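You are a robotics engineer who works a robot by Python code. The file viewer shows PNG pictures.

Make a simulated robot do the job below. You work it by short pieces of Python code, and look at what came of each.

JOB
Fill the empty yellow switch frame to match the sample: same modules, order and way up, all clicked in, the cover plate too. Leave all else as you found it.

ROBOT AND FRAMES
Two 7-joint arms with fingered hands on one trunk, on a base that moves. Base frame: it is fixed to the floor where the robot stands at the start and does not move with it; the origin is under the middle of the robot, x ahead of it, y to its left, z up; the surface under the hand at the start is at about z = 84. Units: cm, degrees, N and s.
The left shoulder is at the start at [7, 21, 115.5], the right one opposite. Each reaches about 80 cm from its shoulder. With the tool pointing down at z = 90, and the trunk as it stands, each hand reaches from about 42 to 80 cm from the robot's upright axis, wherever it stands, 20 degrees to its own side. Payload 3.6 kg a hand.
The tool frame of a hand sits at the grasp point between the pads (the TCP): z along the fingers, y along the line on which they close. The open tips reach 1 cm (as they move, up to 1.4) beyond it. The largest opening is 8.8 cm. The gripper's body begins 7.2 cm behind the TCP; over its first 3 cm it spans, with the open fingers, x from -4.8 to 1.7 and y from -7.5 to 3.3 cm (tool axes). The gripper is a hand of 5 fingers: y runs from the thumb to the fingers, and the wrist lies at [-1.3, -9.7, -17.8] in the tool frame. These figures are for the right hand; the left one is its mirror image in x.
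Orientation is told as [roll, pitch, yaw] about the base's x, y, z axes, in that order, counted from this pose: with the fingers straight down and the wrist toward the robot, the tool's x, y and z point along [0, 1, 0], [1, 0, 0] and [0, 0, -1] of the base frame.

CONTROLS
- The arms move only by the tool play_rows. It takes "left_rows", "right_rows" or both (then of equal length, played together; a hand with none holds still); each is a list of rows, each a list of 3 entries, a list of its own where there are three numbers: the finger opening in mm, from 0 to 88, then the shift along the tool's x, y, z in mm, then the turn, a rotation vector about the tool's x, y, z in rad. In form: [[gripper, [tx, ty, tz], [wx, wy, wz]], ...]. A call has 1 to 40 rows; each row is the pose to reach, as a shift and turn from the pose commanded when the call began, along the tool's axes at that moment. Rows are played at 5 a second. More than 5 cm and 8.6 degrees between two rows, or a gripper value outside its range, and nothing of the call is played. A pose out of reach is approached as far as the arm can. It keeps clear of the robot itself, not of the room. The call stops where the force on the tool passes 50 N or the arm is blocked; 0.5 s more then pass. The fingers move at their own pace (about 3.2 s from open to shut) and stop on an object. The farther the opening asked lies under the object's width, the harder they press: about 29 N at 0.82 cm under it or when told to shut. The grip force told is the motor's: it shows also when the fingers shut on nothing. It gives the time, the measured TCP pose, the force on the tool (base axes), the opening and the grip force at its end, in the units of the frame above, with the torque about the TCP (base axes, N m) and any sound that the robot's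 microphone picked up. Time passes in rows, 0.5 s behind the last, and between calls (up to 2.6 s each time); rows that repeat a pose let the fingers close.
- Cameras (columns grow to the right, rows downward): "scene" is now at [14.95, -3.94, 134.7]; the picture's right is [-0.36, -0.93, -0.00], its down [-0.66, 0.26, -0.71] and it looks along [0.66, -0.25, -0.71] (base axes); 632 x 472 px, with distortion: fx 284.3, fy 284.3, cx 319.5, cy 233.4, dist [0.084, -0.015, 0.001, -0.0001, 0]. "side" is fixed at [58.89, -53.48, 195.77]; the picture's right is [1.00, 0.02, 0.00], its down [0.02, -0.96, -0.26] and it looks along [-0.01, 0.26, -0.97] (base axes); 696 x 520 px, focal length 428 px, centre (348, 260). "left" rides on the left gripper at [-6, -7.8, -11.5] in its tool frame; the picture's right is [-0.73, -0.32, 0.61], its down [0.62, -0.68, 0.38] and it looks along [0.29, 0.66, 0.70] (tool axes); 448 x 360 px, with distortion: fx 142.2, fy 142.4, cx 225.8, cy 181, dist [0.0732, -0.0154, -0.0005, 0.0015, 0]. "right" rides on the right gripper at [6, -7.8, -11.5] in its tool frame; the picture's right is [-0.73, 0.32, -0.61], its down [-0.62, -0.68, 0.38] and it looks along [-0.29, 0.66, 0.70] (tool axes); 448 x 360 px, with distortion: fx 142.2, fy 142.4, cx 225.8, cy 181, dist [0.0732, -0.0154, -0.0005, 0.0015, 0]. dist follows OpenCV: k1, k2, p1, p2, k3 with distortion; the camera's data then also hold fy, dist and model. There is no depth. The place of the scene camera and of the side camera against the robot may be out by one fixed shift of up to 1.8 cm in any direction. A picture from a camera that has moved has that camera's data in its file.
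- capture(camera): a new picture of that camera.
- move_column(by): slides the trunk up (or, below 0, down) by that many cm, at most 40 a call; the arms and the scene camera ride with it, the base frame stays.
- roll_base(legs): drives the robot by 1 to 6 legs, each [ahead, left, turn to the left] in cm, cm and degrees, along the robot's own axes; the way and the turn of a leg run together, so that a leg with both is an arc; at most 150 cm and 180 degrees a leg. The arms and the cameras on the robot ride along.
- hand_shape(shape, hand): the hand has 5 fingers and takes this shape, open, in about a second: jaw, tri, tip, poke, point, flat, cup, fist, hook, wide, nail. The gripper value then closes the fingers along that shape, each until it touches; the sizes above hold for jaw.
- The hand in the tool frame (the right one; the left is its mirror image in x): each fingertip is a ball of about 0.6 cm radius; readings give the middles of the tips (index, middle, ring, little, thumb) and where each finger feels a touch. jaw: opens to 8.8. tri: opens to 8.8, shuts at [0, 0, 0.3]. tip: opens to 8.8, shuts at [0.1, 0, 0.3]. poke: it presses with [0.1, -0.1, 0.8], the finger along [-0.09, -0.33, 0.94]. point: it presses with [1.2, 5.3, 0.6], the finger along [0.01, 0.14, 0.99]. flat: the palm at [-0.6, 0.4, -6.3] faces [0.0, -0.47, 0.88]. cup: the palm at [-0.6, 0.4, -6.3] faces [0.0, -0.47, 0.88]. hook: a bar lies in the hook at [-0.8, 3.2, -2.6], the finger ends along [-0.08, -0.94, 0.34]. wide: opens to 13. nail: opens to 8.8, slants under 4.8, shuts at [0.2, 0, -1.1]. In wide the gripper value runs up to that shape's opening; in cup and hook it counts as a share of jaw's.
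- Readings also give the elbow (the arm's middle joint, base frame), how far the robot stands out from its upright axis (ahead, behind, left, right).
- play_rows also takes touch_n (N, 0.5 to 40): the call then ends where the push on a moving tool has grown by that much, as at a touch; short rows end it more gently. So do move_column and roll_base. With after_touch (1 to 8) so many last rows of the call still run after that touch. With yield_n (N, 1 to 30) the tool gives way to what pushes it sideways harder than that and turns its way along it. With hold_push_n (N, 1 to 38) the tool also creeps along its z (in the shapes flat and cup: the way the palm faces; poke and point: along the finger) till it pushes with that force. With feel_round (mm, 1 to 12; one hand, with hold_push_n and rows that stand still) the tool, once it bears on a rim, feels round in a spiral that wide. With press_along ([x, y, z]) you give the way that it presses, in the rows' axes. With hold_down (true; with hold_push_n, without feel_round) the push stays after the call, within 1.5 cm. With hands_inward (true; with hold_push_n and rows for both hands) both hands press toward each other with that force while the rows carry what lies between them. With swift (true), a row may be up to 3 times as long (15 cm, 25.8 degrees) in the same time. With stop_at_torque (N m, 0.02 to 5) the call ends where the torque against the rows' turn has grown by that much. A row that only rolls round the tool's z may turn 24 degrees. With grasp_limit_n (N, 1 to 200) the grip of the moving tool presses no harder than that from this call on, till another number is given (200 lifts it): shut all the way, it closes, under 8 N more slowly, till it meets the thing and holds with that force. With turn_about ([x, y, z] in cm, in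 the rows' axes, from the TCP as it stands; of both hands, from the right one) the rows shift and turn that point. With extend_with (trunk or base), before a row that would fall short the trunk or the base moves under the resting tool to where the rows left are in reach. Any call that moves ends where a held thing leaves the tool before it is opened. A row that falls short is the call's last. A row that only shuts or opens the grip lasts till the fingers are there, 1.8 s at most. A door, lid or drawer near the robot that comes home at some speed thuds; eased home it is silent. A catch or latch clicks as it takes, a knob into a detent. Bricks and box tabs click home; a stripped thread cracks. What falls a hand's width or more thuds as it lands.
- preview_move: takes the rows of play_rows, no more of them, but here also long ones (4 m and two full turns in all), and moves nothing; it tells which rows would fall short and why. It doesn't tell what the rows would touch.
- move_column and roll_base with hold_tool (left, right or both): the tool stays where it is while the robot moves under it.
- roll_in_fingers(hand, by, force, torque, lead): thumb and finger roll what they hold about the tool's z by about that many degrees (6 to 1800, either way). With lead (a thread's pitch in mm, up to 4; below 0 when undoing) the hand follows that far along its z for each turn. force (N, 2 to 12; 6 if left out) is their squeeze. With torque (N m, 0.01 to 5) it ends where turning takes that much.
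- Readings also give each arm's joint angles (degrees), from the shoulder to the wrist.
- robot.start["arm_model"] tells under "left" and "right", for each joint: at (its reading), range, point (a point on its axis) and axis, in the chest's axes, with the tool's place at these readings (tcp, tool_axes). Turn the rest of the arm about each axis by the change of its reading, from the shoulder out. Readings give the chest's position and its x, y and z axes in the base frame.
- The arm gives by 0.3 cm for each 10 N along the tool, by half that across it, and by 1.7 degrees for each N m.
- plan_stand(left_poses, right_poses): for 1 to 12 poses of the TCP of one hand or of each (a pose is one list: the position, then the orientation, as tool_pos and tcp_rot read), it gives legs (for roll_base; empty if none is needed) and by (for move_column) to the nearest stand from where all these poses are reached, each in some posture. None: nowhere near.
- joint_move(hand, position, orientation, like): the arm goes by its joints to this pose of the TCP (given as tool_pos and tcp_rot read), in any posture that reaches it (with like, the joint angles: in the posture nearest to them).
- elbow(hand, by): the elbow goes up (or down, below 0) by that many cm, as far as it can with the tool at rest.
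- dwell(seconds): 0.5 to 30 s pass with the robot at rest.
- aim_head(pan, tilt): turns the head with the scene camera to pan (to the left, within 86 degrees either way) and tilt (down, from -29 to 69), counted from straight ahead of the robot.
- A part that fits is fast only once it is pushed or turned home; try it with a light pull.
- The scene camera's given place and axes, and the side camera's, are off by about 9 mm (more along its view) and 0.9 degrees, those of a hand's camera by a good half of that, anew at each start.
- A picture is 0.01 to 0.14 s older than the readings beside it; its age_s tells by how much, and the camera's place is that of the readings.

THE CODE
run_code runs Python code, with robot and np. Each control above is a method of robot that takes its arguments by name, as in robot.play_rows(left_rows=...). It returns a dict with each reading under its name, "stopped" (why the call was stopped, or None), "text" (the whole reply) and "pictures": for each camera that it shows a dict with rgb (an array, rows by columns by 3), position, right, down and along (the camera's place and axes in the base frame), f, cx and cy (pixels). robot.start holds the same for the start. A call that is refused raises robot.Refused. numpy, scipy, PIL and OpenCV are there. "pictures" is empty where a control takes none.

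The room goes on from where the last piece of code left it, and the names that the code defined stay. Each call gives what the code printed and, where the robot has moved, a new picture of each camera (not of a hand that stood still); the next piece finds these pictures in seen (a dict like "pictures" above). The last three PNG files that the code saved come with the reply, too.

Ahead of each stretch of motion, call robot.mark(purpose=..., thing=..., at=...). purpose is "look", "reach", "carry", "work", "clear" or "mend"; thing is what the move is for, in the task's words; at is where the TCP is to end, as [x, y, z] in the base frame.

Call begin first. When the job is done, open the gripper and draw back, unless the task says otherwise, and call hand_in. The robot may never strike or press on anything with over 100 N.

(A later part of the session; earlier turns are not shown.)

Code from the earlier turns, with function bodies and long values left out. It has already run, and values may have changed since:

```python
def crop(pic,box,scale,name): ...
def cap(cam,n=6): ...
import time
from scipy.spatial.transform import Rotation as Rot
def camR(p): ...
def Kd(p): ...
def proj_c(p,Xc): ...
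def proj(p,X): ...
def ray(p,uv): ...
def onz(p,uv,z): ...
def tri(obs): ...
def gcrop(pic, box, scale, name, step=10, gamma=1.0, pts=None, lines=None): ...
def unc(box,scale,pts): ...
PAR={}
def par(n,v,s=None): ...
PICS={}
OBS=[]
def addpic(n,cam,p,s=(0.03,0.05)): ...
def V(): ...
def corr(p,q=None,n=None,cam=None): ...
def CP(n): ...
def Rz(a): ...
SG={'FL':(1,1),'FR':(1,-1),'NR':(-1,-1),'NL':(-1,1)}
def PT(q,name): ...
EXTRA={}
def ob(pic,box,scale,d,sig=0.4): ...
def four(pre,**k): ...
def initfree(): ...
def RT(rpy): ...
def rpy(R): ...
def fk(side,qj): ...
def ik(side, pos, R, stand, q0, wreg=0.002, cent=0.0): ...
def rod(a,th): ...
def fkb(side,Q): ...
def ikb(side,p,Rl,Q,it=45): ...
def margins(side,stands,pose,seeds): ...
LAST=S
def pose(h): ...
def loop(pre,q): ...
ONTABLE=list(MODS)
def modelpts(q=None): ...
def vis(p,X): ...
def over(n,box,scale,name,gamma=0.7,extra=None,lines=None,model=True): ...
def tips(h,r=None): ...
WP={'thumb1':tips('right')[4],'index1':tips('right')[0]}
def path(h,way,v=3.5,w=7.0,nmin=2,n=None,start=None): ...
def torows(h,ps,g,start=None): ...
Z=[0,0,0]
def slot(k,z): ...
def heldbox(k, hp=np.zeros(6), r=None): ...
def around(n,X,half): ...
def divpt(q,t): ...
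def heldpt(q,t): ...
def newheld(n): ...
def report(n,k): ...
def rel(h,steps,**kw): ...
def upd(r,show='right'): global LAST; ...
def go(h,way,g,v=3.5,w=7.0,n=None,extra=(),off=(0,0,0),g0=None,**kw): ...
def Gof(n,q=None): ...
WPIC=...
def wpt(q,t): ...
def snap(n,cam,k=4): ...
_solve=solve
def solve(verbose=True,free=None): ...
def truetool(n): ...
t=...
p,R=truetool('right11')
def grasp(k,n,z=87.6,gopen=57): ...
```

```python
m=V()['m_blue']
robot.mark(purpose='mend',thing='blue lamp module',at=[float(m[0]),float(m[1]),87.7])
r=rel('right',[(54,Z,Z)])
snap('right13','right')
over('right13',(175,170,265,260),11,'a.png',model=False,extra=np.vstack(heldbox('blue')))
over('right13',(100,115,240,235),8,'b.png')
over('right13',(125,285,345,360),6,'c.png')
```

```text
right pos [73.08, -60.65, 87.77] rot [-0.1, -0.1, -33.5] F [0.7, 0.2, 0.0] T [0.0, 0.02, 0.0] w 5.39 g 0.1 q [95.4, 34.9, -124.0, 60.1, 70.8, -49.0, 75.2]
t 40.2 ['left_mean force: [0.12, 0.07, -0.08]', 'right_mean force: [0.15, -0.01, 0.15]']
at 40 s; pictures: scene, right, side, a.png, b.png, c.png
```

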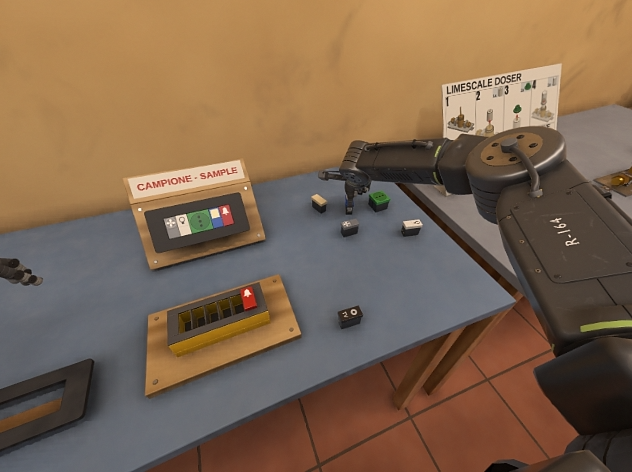

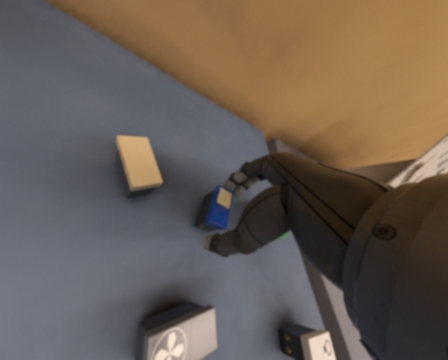

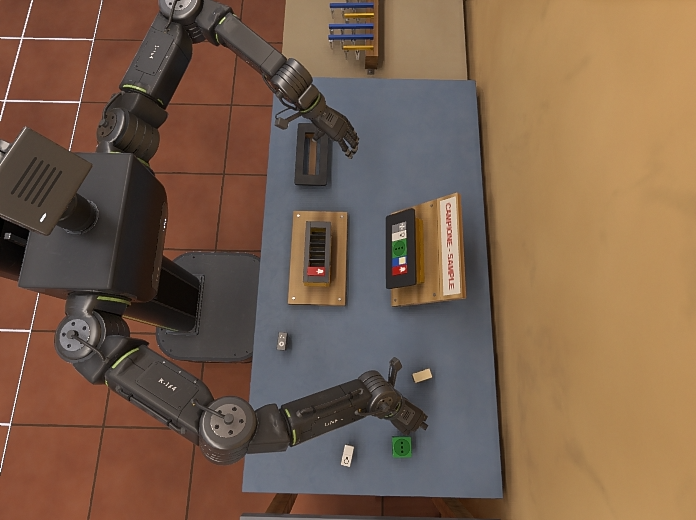

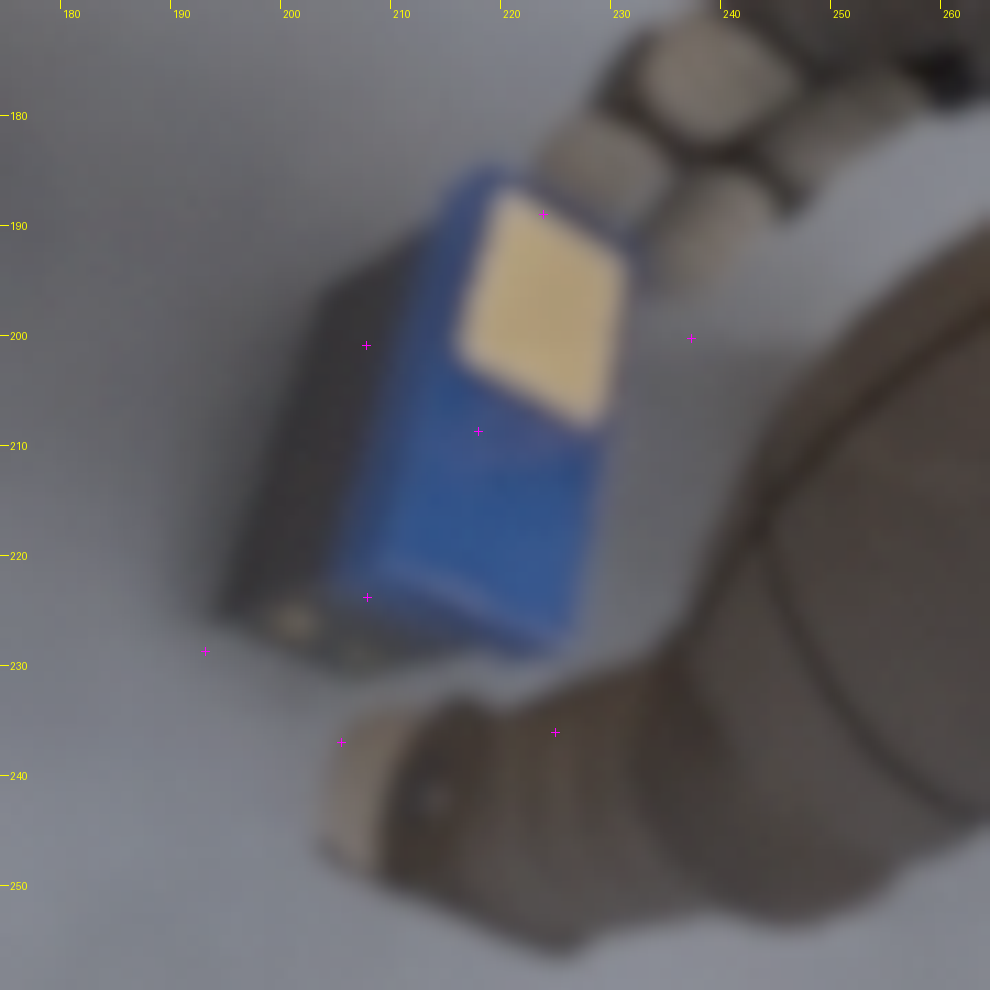

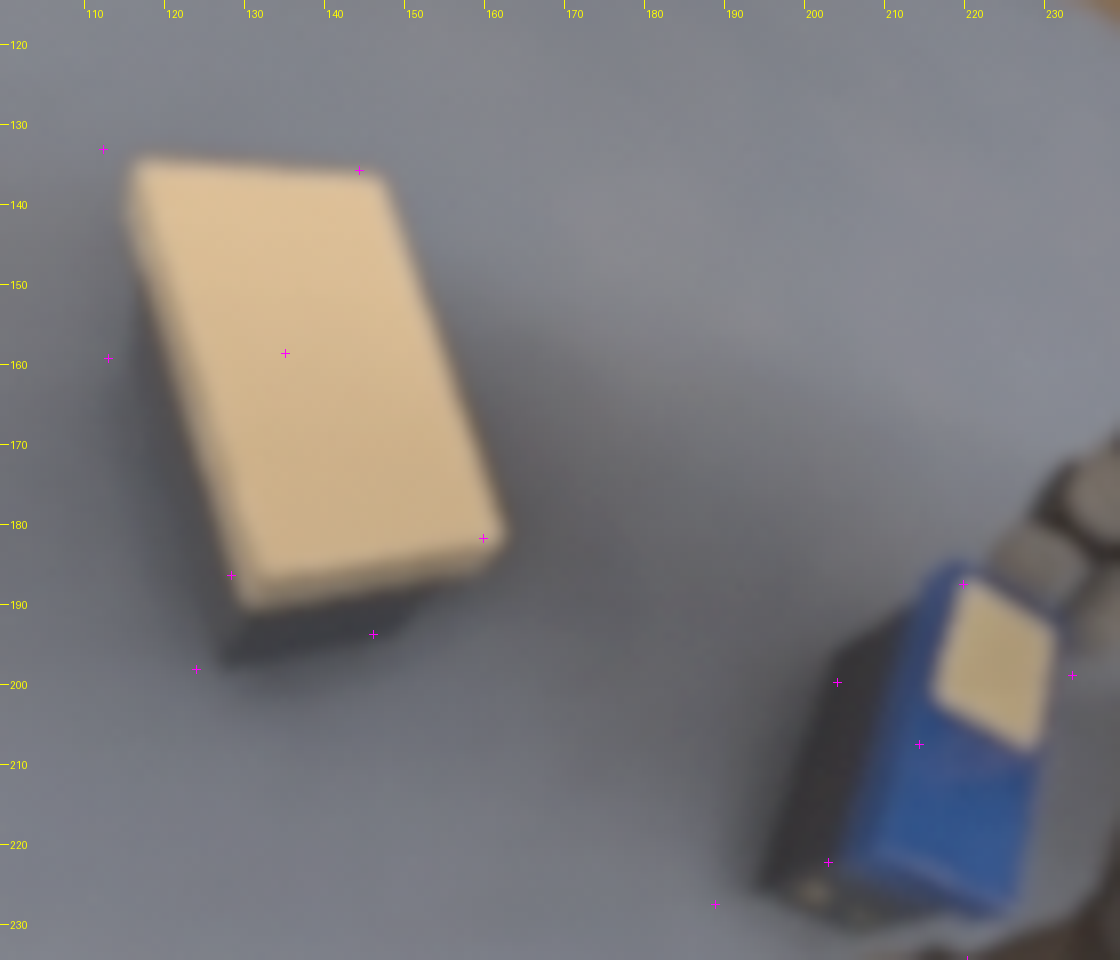

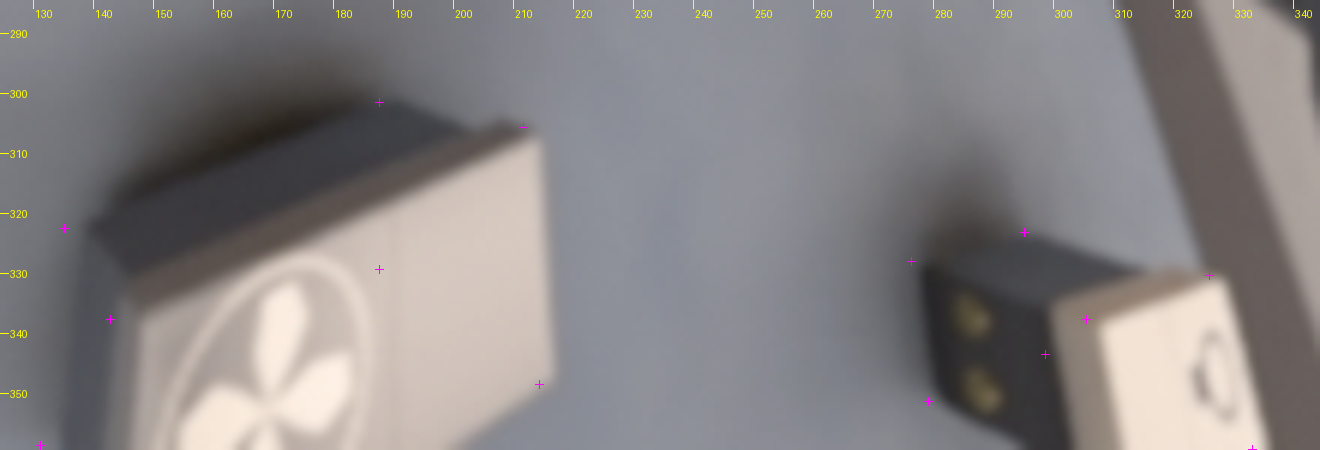

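```python
par('m_blue2',V()['m_blue']); par('dh_blue2',0,0.05)
ob('right13',(100,115),8,{**four('top:beige',FL=(132,156),FR=(383,174),NR=(510,540),NL=(262,580)),'bot:beige:NL':(218,670)},0.6)
ob('right13',(125,285),6,{**four('top:grey',FR=(139,319),NR=(541,133),NL=(556,381)),**four('bot:grey',FR=(85,222)),**four('top:white',NL=(1098,322),FL=(1224,277)),**four('bot:white',NL=(919,263),NR=(936,401),FL=(1034,233))},0.7)
ob('right13',(175,170),11,{**four('top:blue2',FL=(490,156),FR=(648,250),NL=(372,558),NR=(572,645)),**four('bot:blue2',NL=(208,620),NR=(355,686),FL=(325,287))},0.6)
solve(False); p,R=truetool('right13'); print(p,rpy(R),V()['m_blue'],V()['m_blue2'])
for k in ['blue','blue2']: print(R.T@(np.r_[V()['m_'+k][:2],87.6]-p))
```

```text
[ 73.11253648 -60.48268098  87.68131386] [ -0.08478907  -0.00764403 -33.45033517] [ 73.24259334 -60.276009   -33.44158545] [ 73.75507358 -60.37380191 -23.71677133]
[ 0.24424886 -0.00541657  0.08095178]
[0.44514012 0.47608327 0.08071873]
at 40 s; pictures: none, as the robot has not moved
```

```python
def settle(k,n,z=87.6,gopen=55,prof=((0.6,0.12),(1,0.4),(1,0.72),(1,0.93),(1,1)),gain=1.0):
    m=V()['m_'+k]; p,R=truetool(n); d=(np.array([m[0],m[1],z])-p)*[gain,gain,1]; w=Rot.from_matrix(RT([0,0,m[2]])@R.T).as_rotvec(degrees=True)*[0.5,0.5,1]
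    print('d',np.round(d,2),'w',np.round(w,2))
    return rel('right',[(gopen,d*[a,a,b],w*a) for a,b in prof])
r=settle('blue2','right13',87.62,54,prof=((0.4,0.4),(0.8,0.8),(1,1)))
snap('right14','right')
over('right14',(175,170,265,260),11,'a.png',model=False,extra=np.vstack(heldbox('blue')))
```

```text
d [ 0.64  0.11 -0.06] w [ 0.04 -0.02  9.73]
right pos [73.77, -60.45, 87.64] rot [-0.4, -0.5, -23.8] F [-1.0, 0.0, 0.2] T [-0.03, 0.01, -0.02] w 5.4 g 0.0 q [94.1, 36.2, -122.0, 58.7, 73.1, -43.2, 62.9]
t 41.4 []
at 41 s; pictures: scene, right, side, a.png
```

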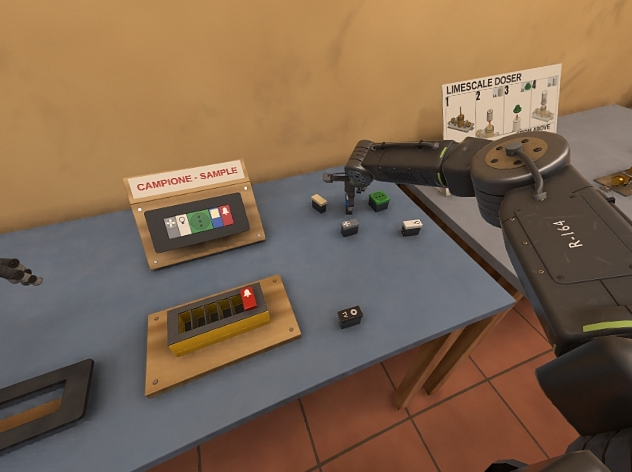

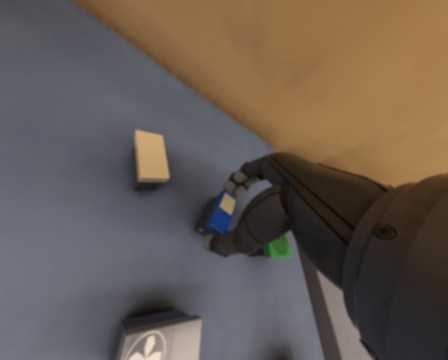

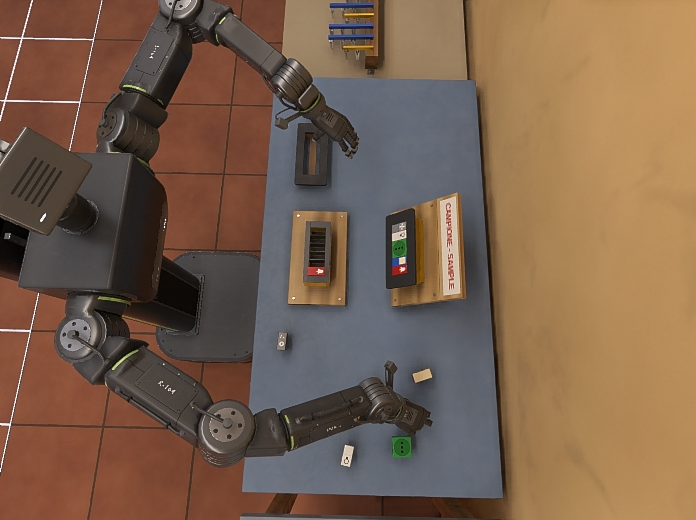

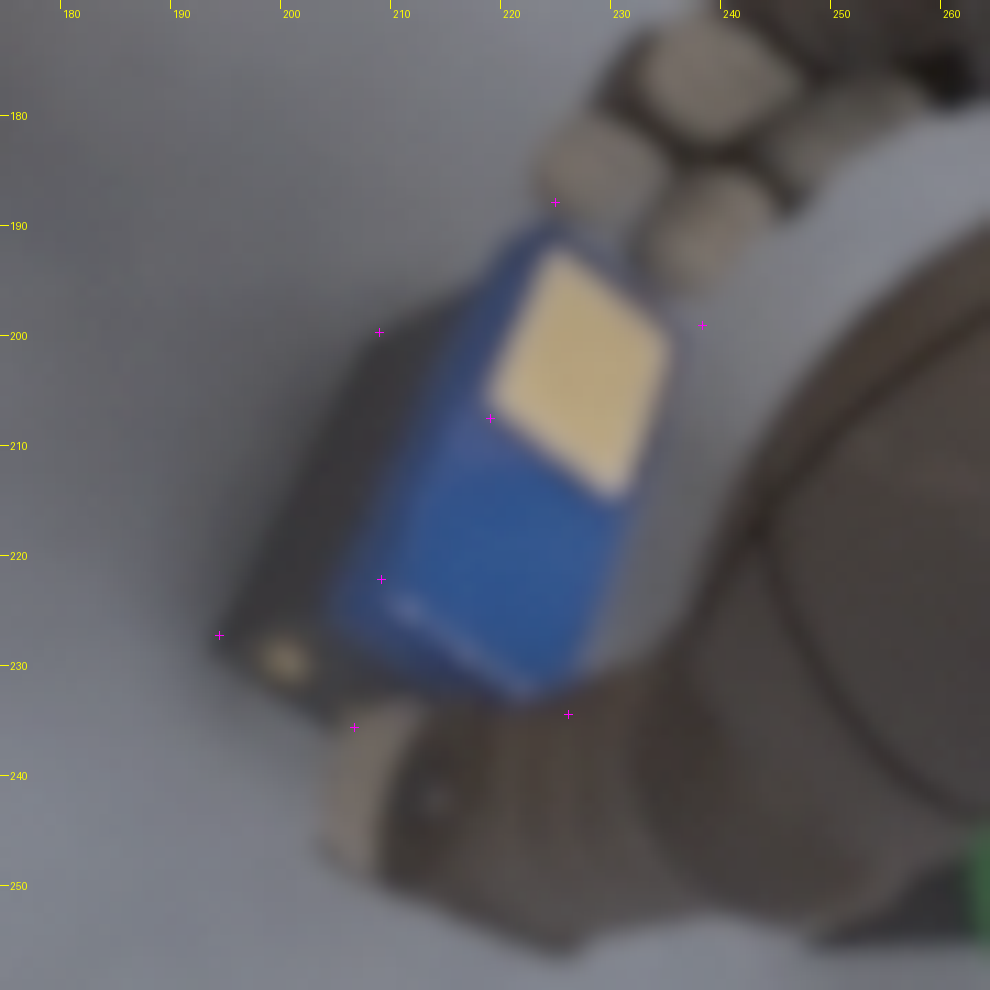

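```python
slotv={'grey':5.53,'white':3.32,'green':0,'blue':-3.32,'red':-5.53}
r=rel('right',[(0,Z,Z)],grasp_limit_n=14); F=np.array(r['right_fingertips']); print(F)
if abs(F[0,1]-F[1,1])<0.3 and F[0,1]>2.2:
    fy=V()['frame'][2]; p0,R=pose('right'); tg=slot('blue',94.65); y0=rpy(R)[2]
    robot.mark(purpose='carry',thing='blue lamp module',at=slot('blue',91.8).tolist())
    r=go('right',[(p0+[-0.3,0.2,4.5],[0,0,y0]),([66,-54,96.5],[0,0,y0+5]),(tg+[2,-3,2.4],[0,0,fy-1]),(tg,[0,0,fy-1])],0)
    ONTABLE.remove('blue')
    snap('right15','right'); snap('scene15','scene'); snap('left15','left')
    E=np.vstack(heldbox('blue'))
    over('right15',(70,100,270,290),6,'a.png',extra=E)
    over('left15',(358,10,448,100),12,'c.png',extra=E)
```

```text
right pos [73.77, -60.44, 87.63] rot [-0.4, -0.5, -23.8] F [-0.5, -0.5, 0.6] T [-0.04, 0.0, -0.01] w 3.79 g 14.1 q [94.1, 36.2, -122.0, 58.7, 73.1, -43.2, 63.0]
t 43.0 ['left_mean force: [-0.03, 0.18, 0.2]', 'right_mean force: [0.07, 0.07, 0.1]', 'right_touch: [[0.72, 2.25, 0.3], [-0.88, 2.25, 0.25], -, -, [-0.05, -2.23, 0.25]]']
[[ 0.75  2.52  0.27]
 [-0.86  2.48  0.25]
 [-2.01 -0.62 -4.99]
 [-2.96 -0.68 -5.6 ]
 [ 0.03 -2.58  0.19]]
right pos [50.34, -25.36, 94.7] rot [0.3, -0.1, -1.5] F [-0.9, 0.2, 0.3] T [0.01, 0.0, 0.0] w 3.78 g 13.8 q [112.7, 15.5, -117.7, 118.0, 61.5, -70.8, 112.3]
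t 47.5 ['right_touch: [[0.66, 2.18, 0.34], [-0.77, 2.2, 0.32], -, -, [-0.03, -2.19, 0.13]]']
at 47 s; pictures: scene, right, side, a.png, c.png
```

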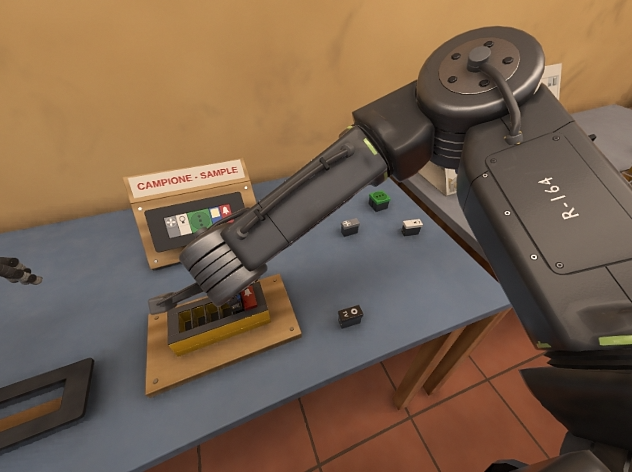

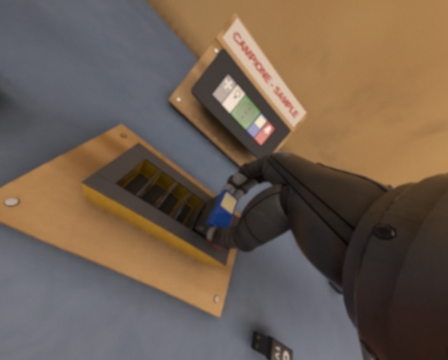

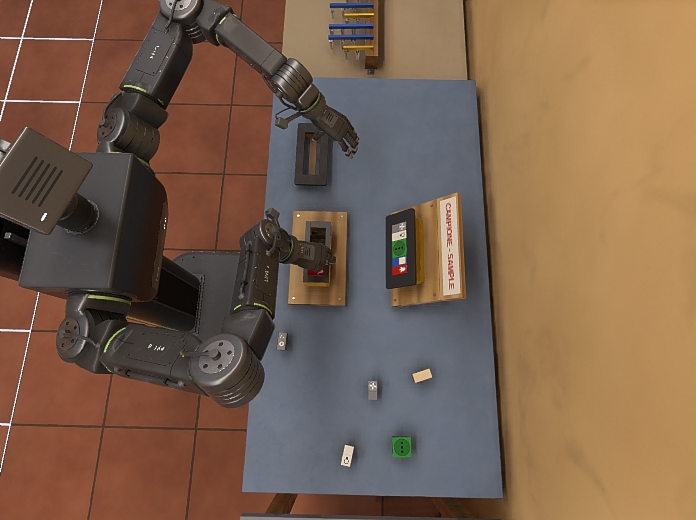

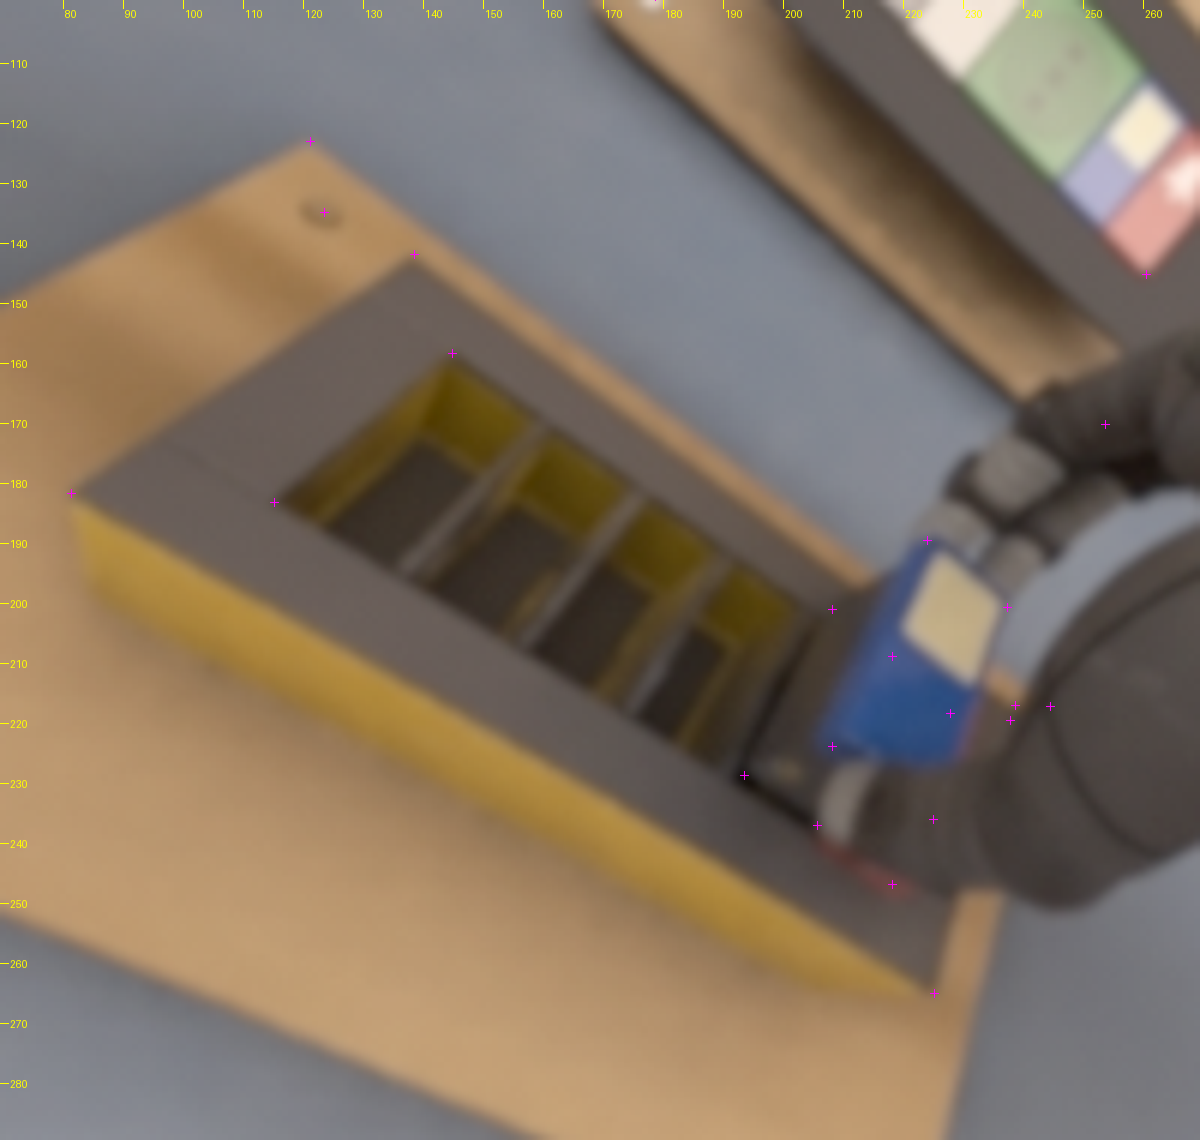

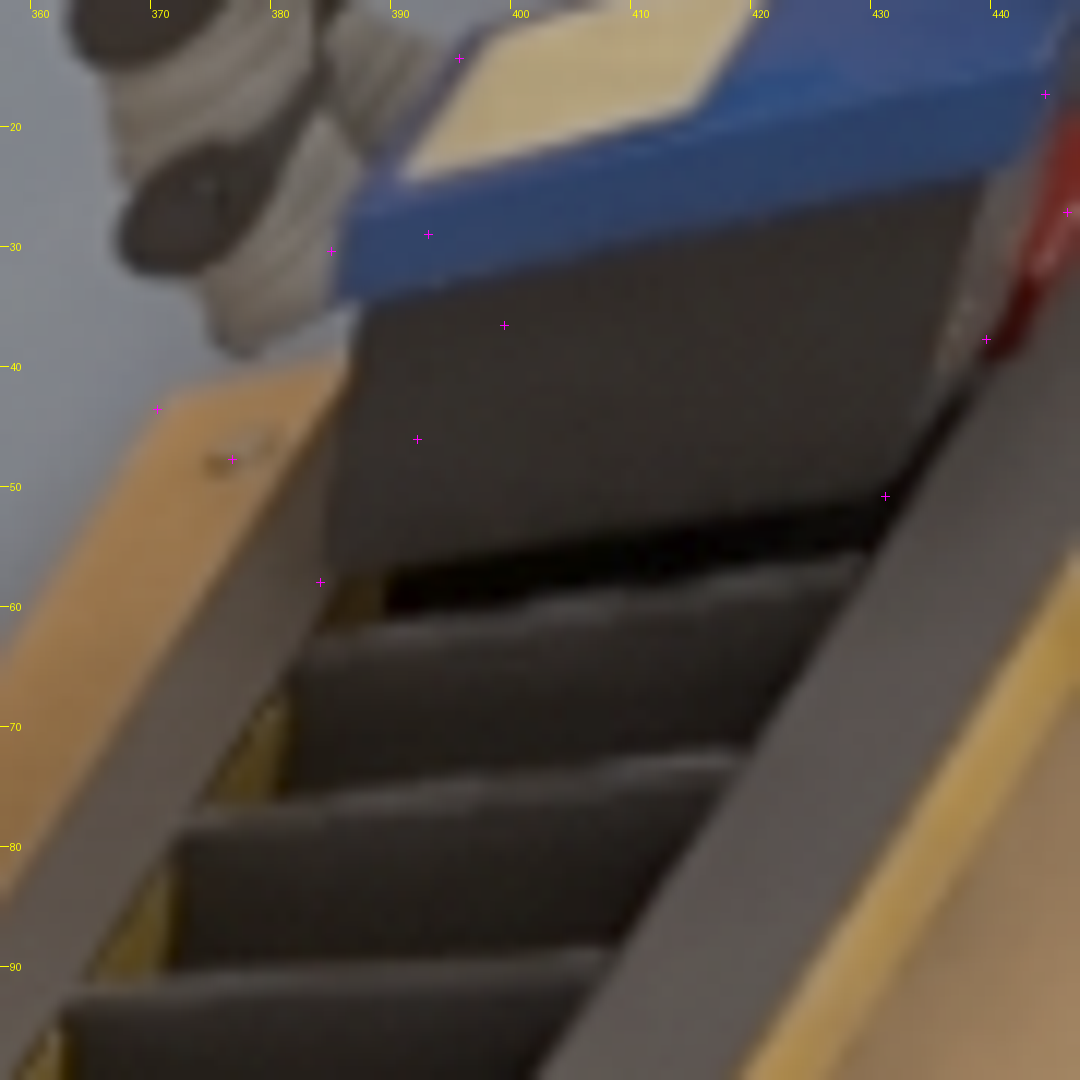

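```python
newheld('blue')
ob('right15',(70,100),6,{**four('fin',FL=(450,354),NL=(274,505)),**four('fout',FL=(412,256),NL=(68,494),NR=(934,994)),'board:FL':(307,141),'screw:FL':(321,213),
 'div:1:F':(544,419),'div:1:N':(401,573),'div:2:F':(640,491),'div:2:N':(520,647),'div:3:F':(726,557),'div:3:N':(628,714),'free:mBR':(1145,275),
 'h:blue:top:FL':(925,534),'h:blue:top:FR':(1010,600),'h:blue:bot:NL':(745,766)},0.5)
ob('left15',(358,10),12,{'h:blue:top:FL':(344,216),'h:blue:mid:FL':(330,308),'h:blue:top:NL':(1046,68),'h:blue:mid:NL':(1012,166),'h:blue:bot:FL':(320,578),'h:blue:bot:NL':(883,487),'screw:FR':(239,454),'board:FR':(165,402),'div:4:F':(298,652),'div:4:N':(868,560),'div:3:F':(180,828),'div:3:N':(747,755),'div:2:F':(68,1000),'div:2:N':(620,952)},0.4)
solve(False); report('blue','blue'); report('red','red')
q=V(); E=np.array([PT(q,'h:blue:%s:%s'%(a,c)) for a in('top','mid','bot') for c in SG])
over('scene15',(200,265,280,335),12,'b.png',extra=E)
```

```text
bottom - slot [0.   0.16 0.76] top - slot [-0.04  0.09  4.39] rot [ 1.12 -0.64 -1.85] top-tcp [0.05 0.01 0.1 ]
bottom - slot [-0.04 -0.01  0.44] top - slot [-0.06 -0.01  4.07] rot [-0.04 -0.34  2.37] top-tcp [ 0.02 -2.3  -0.22]
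at 47 s; pictures: b.png
```

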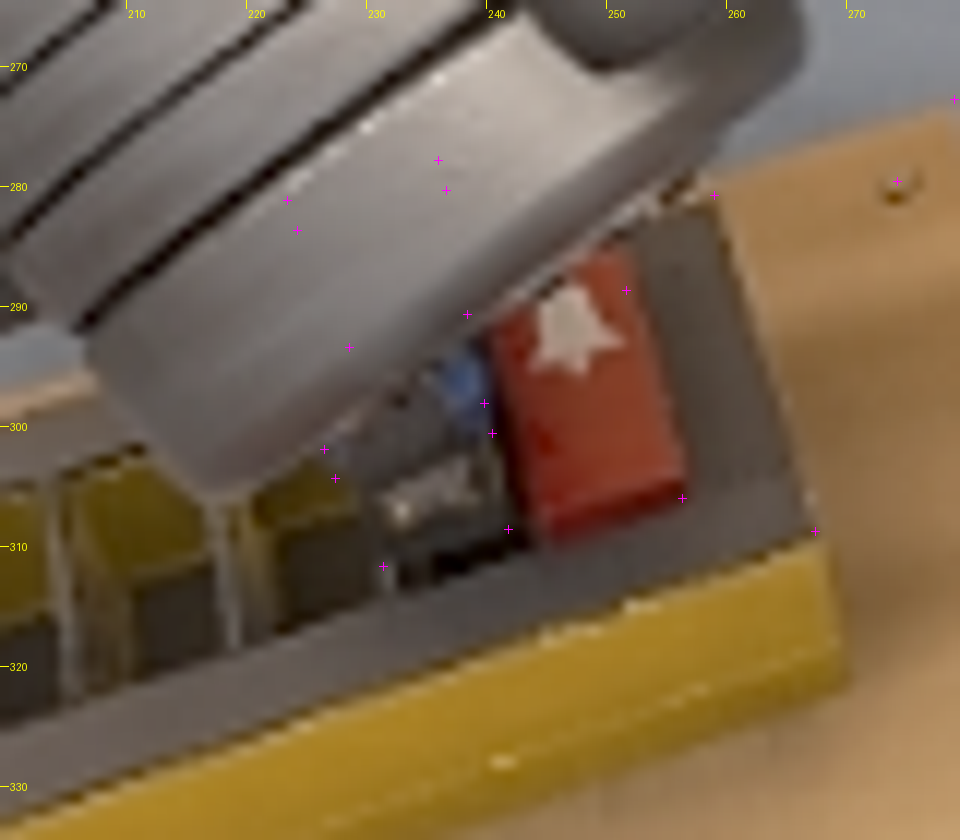

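```python
W=[-0.6,0.3,1.7]
r=rel('right',[(0,[0.01,-0.10,-z],W) for z in [0.15,0.4,0.65,0.9,1.2,1.6,2.0,2.4,2.75,3.0]],touch_n=7)
snap('left16','left')
over('left16',(358,10,448,100),10,'c.png',model=False)
```

```text
right pos [50.36, -25.39, 92.39] rot [-0.2, 0.3, 0.3] F [1.1, -0.7, 2.4] T [0.03, 0.01, 0.01] w 3.78 g 14.5 q [109.5, 15.0, -119.3, 117.3, 57.6, -69.9, 112.2]
t 50.3 ['right_touch: [[0.74, 2.15, 0.39], [-0.71, 2.1, 0.28], -, -, [0.07, -2.31, 0.13]]', "stopped in row 10 (right hand): the force on the tool changed by as much as was asked; the commanded pose now lies on the row's line, as far along as the tool got"]
at 50 s; pictures: scene, right, side, c.png
```

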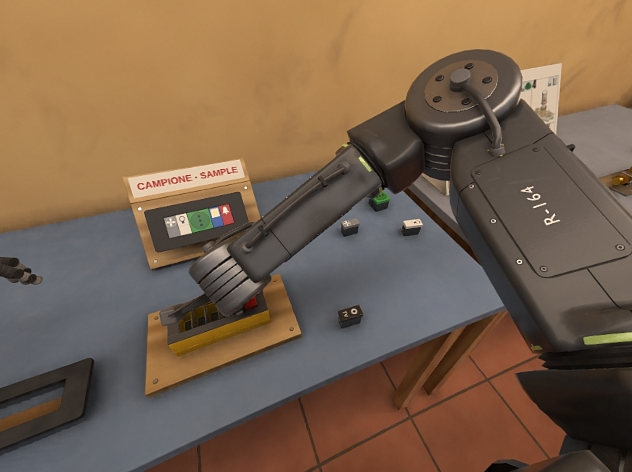

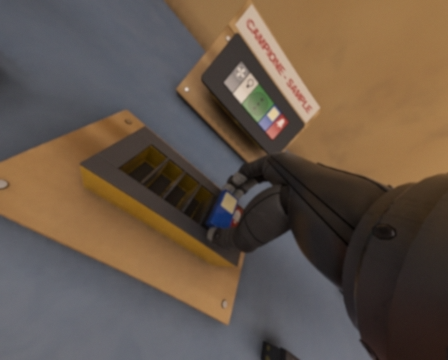

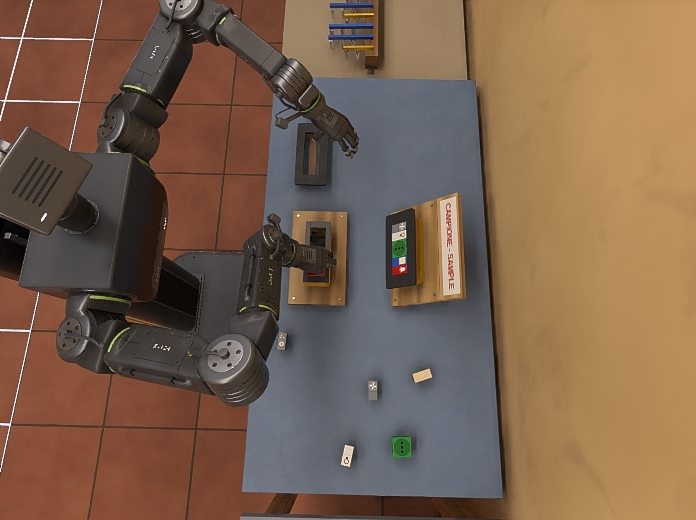

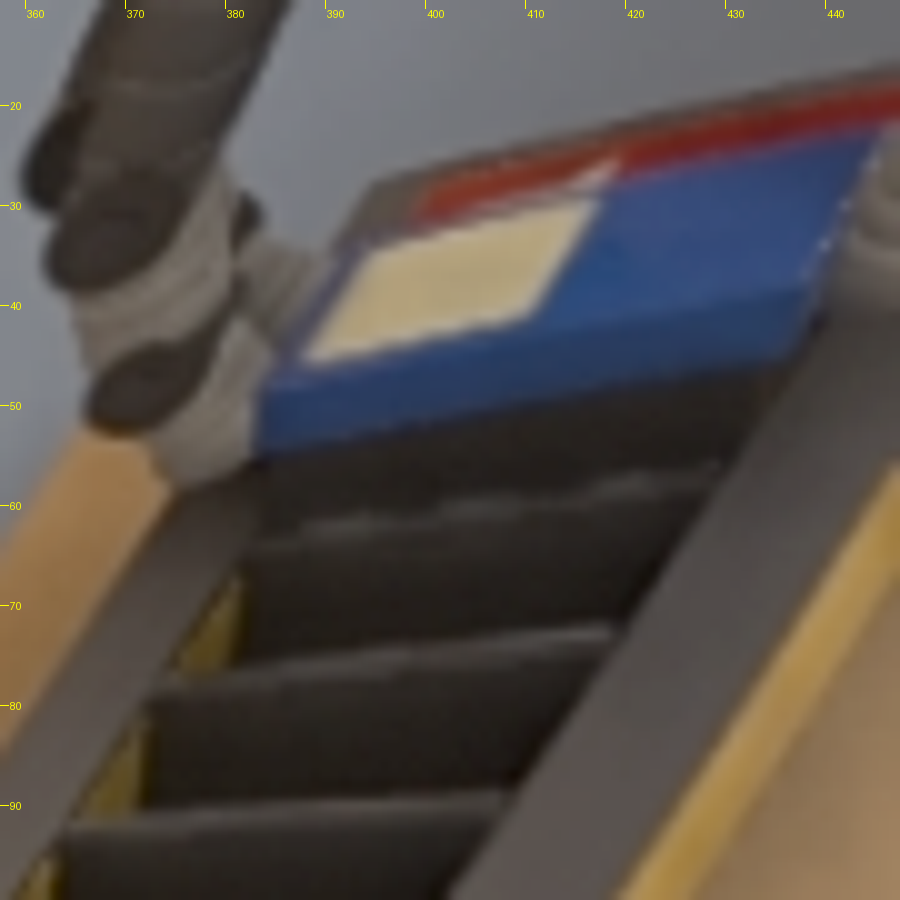

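```python
robot.mark(purpose='work',thing='blue lamp module',at=slot('blue',92.4).tolist())
r=rel('right',[(0,[0.05,-0.04,-0.3],Z),(0,[0.05,-0.04,-0.55],Z),(0,[0.05,-0.04,-0.7],Z),(52,[0.05,-0.04,-0.7],Z),(52,[0.1,-0.04,0.3],Z),(50,[0.2,-0.04,1.1],Z),(6,[0.2,-0.04,1.1],Z)])
snap('left17','left'); snap('right17','right')
over('left17',(358,10,448,100),10,'c.png',model=False)
over('right17',(150,150,270,280),7,'a.png',model=False)
```

```text
right pos [50.6, -25.59, 93.53] rot [-0.2, 0.2, 0.3] F [1.5, 0.4, 4.1] T [0.03, 0.04, -0.03] w 2.69 g 7.4 q [110.4, 15.9, -118.2, 117.3, 58.9, -70.2, 110.7]
t 53.8 ['right_touch: [[0.88, 1.83, 0.85], [-0.39, 1.8, 0.98], -, -, [0.44, -1.81, 0.87]]']
at 54 s; pictures: scene, right, side, c.png, a.png
```

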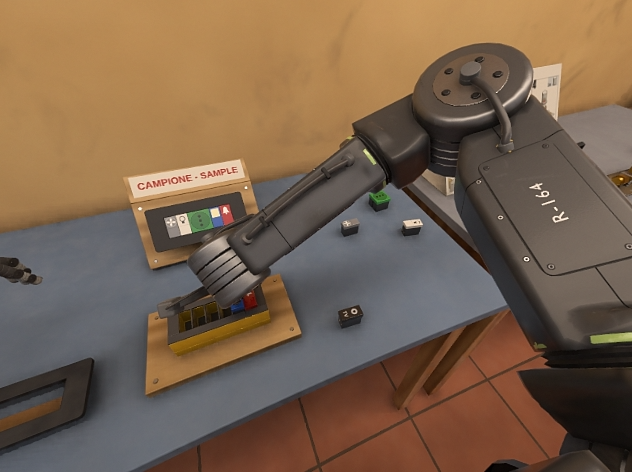

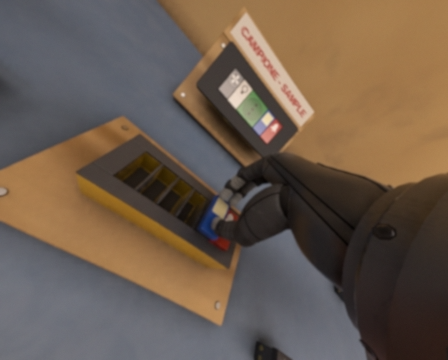

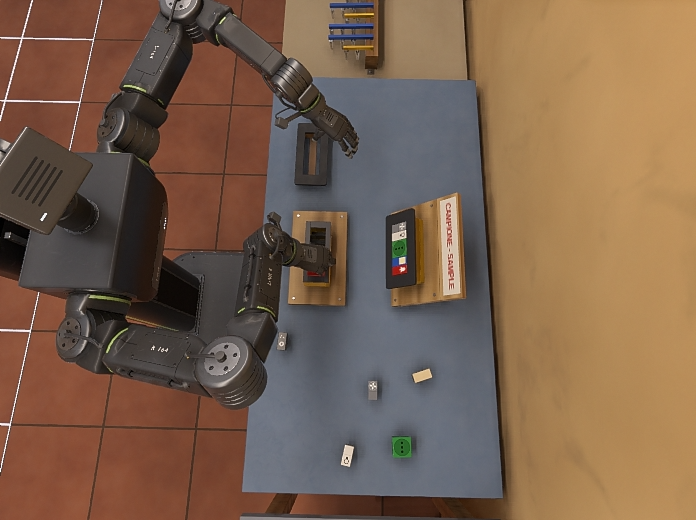

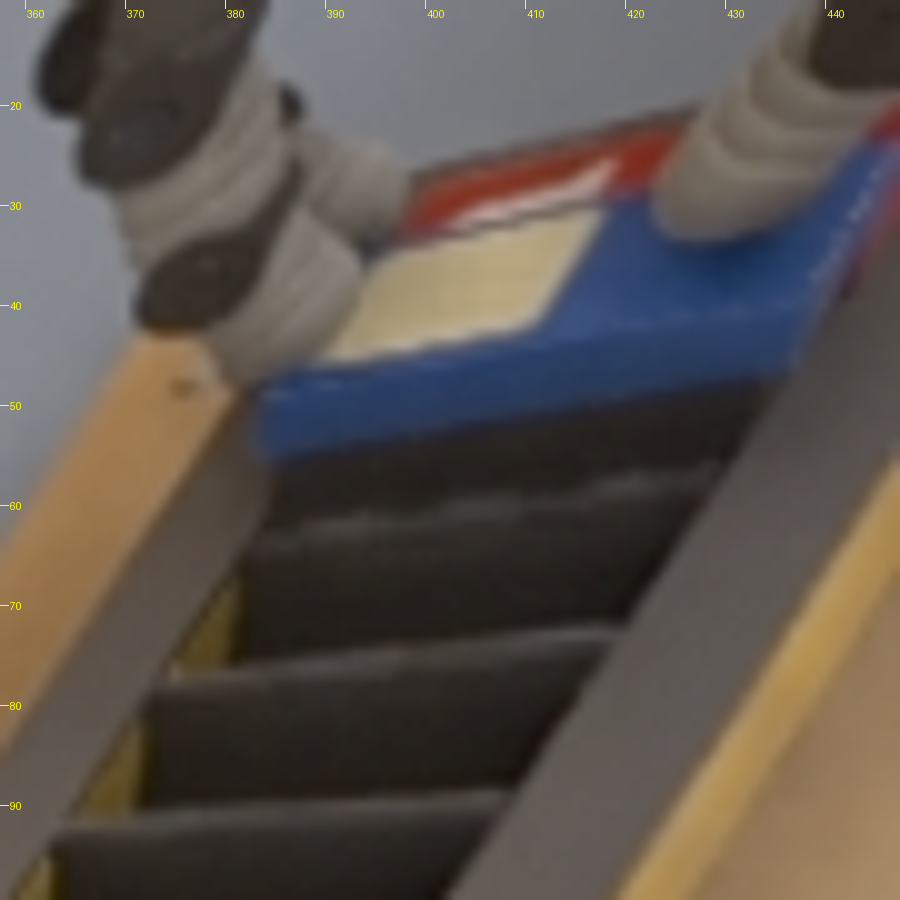

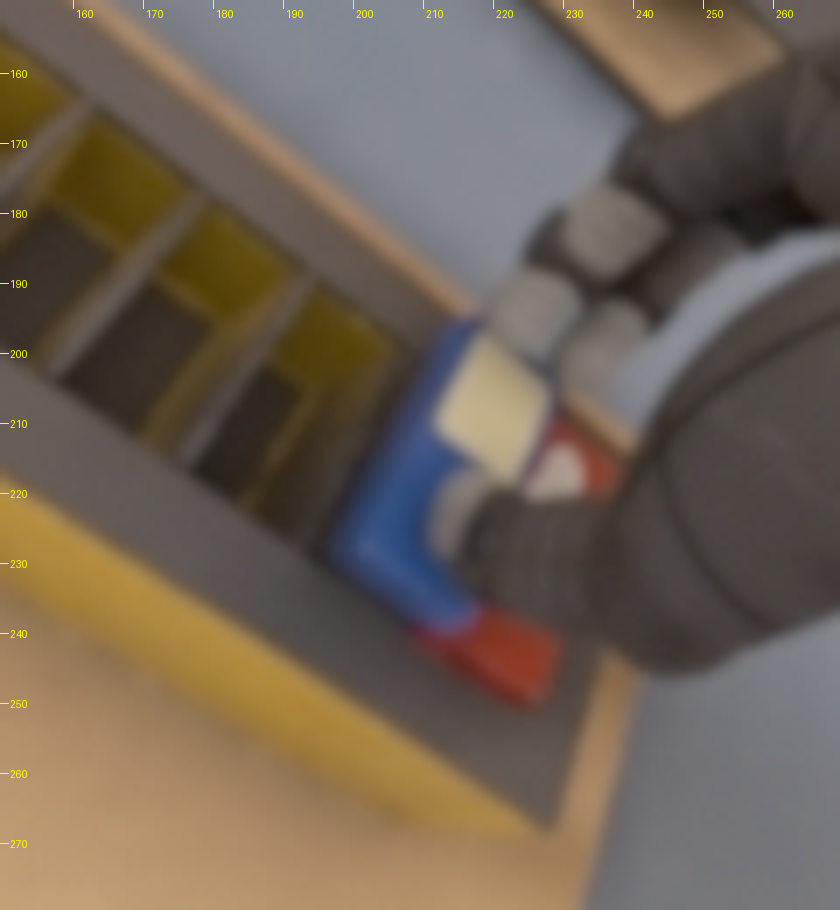

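```python
snap('scene17','scene')
over('left17',(358,10,448,100),12,'c.png',model=False,gamma=0.55)
over('right17',(70,110,260,290),6,'a.png',gamma=0.55)
over('scene17',(210,275,280,330),16,'b.png',gamma=0.55)
```

```text
at 54 s; pictures: c.png, a.png, b.png
```

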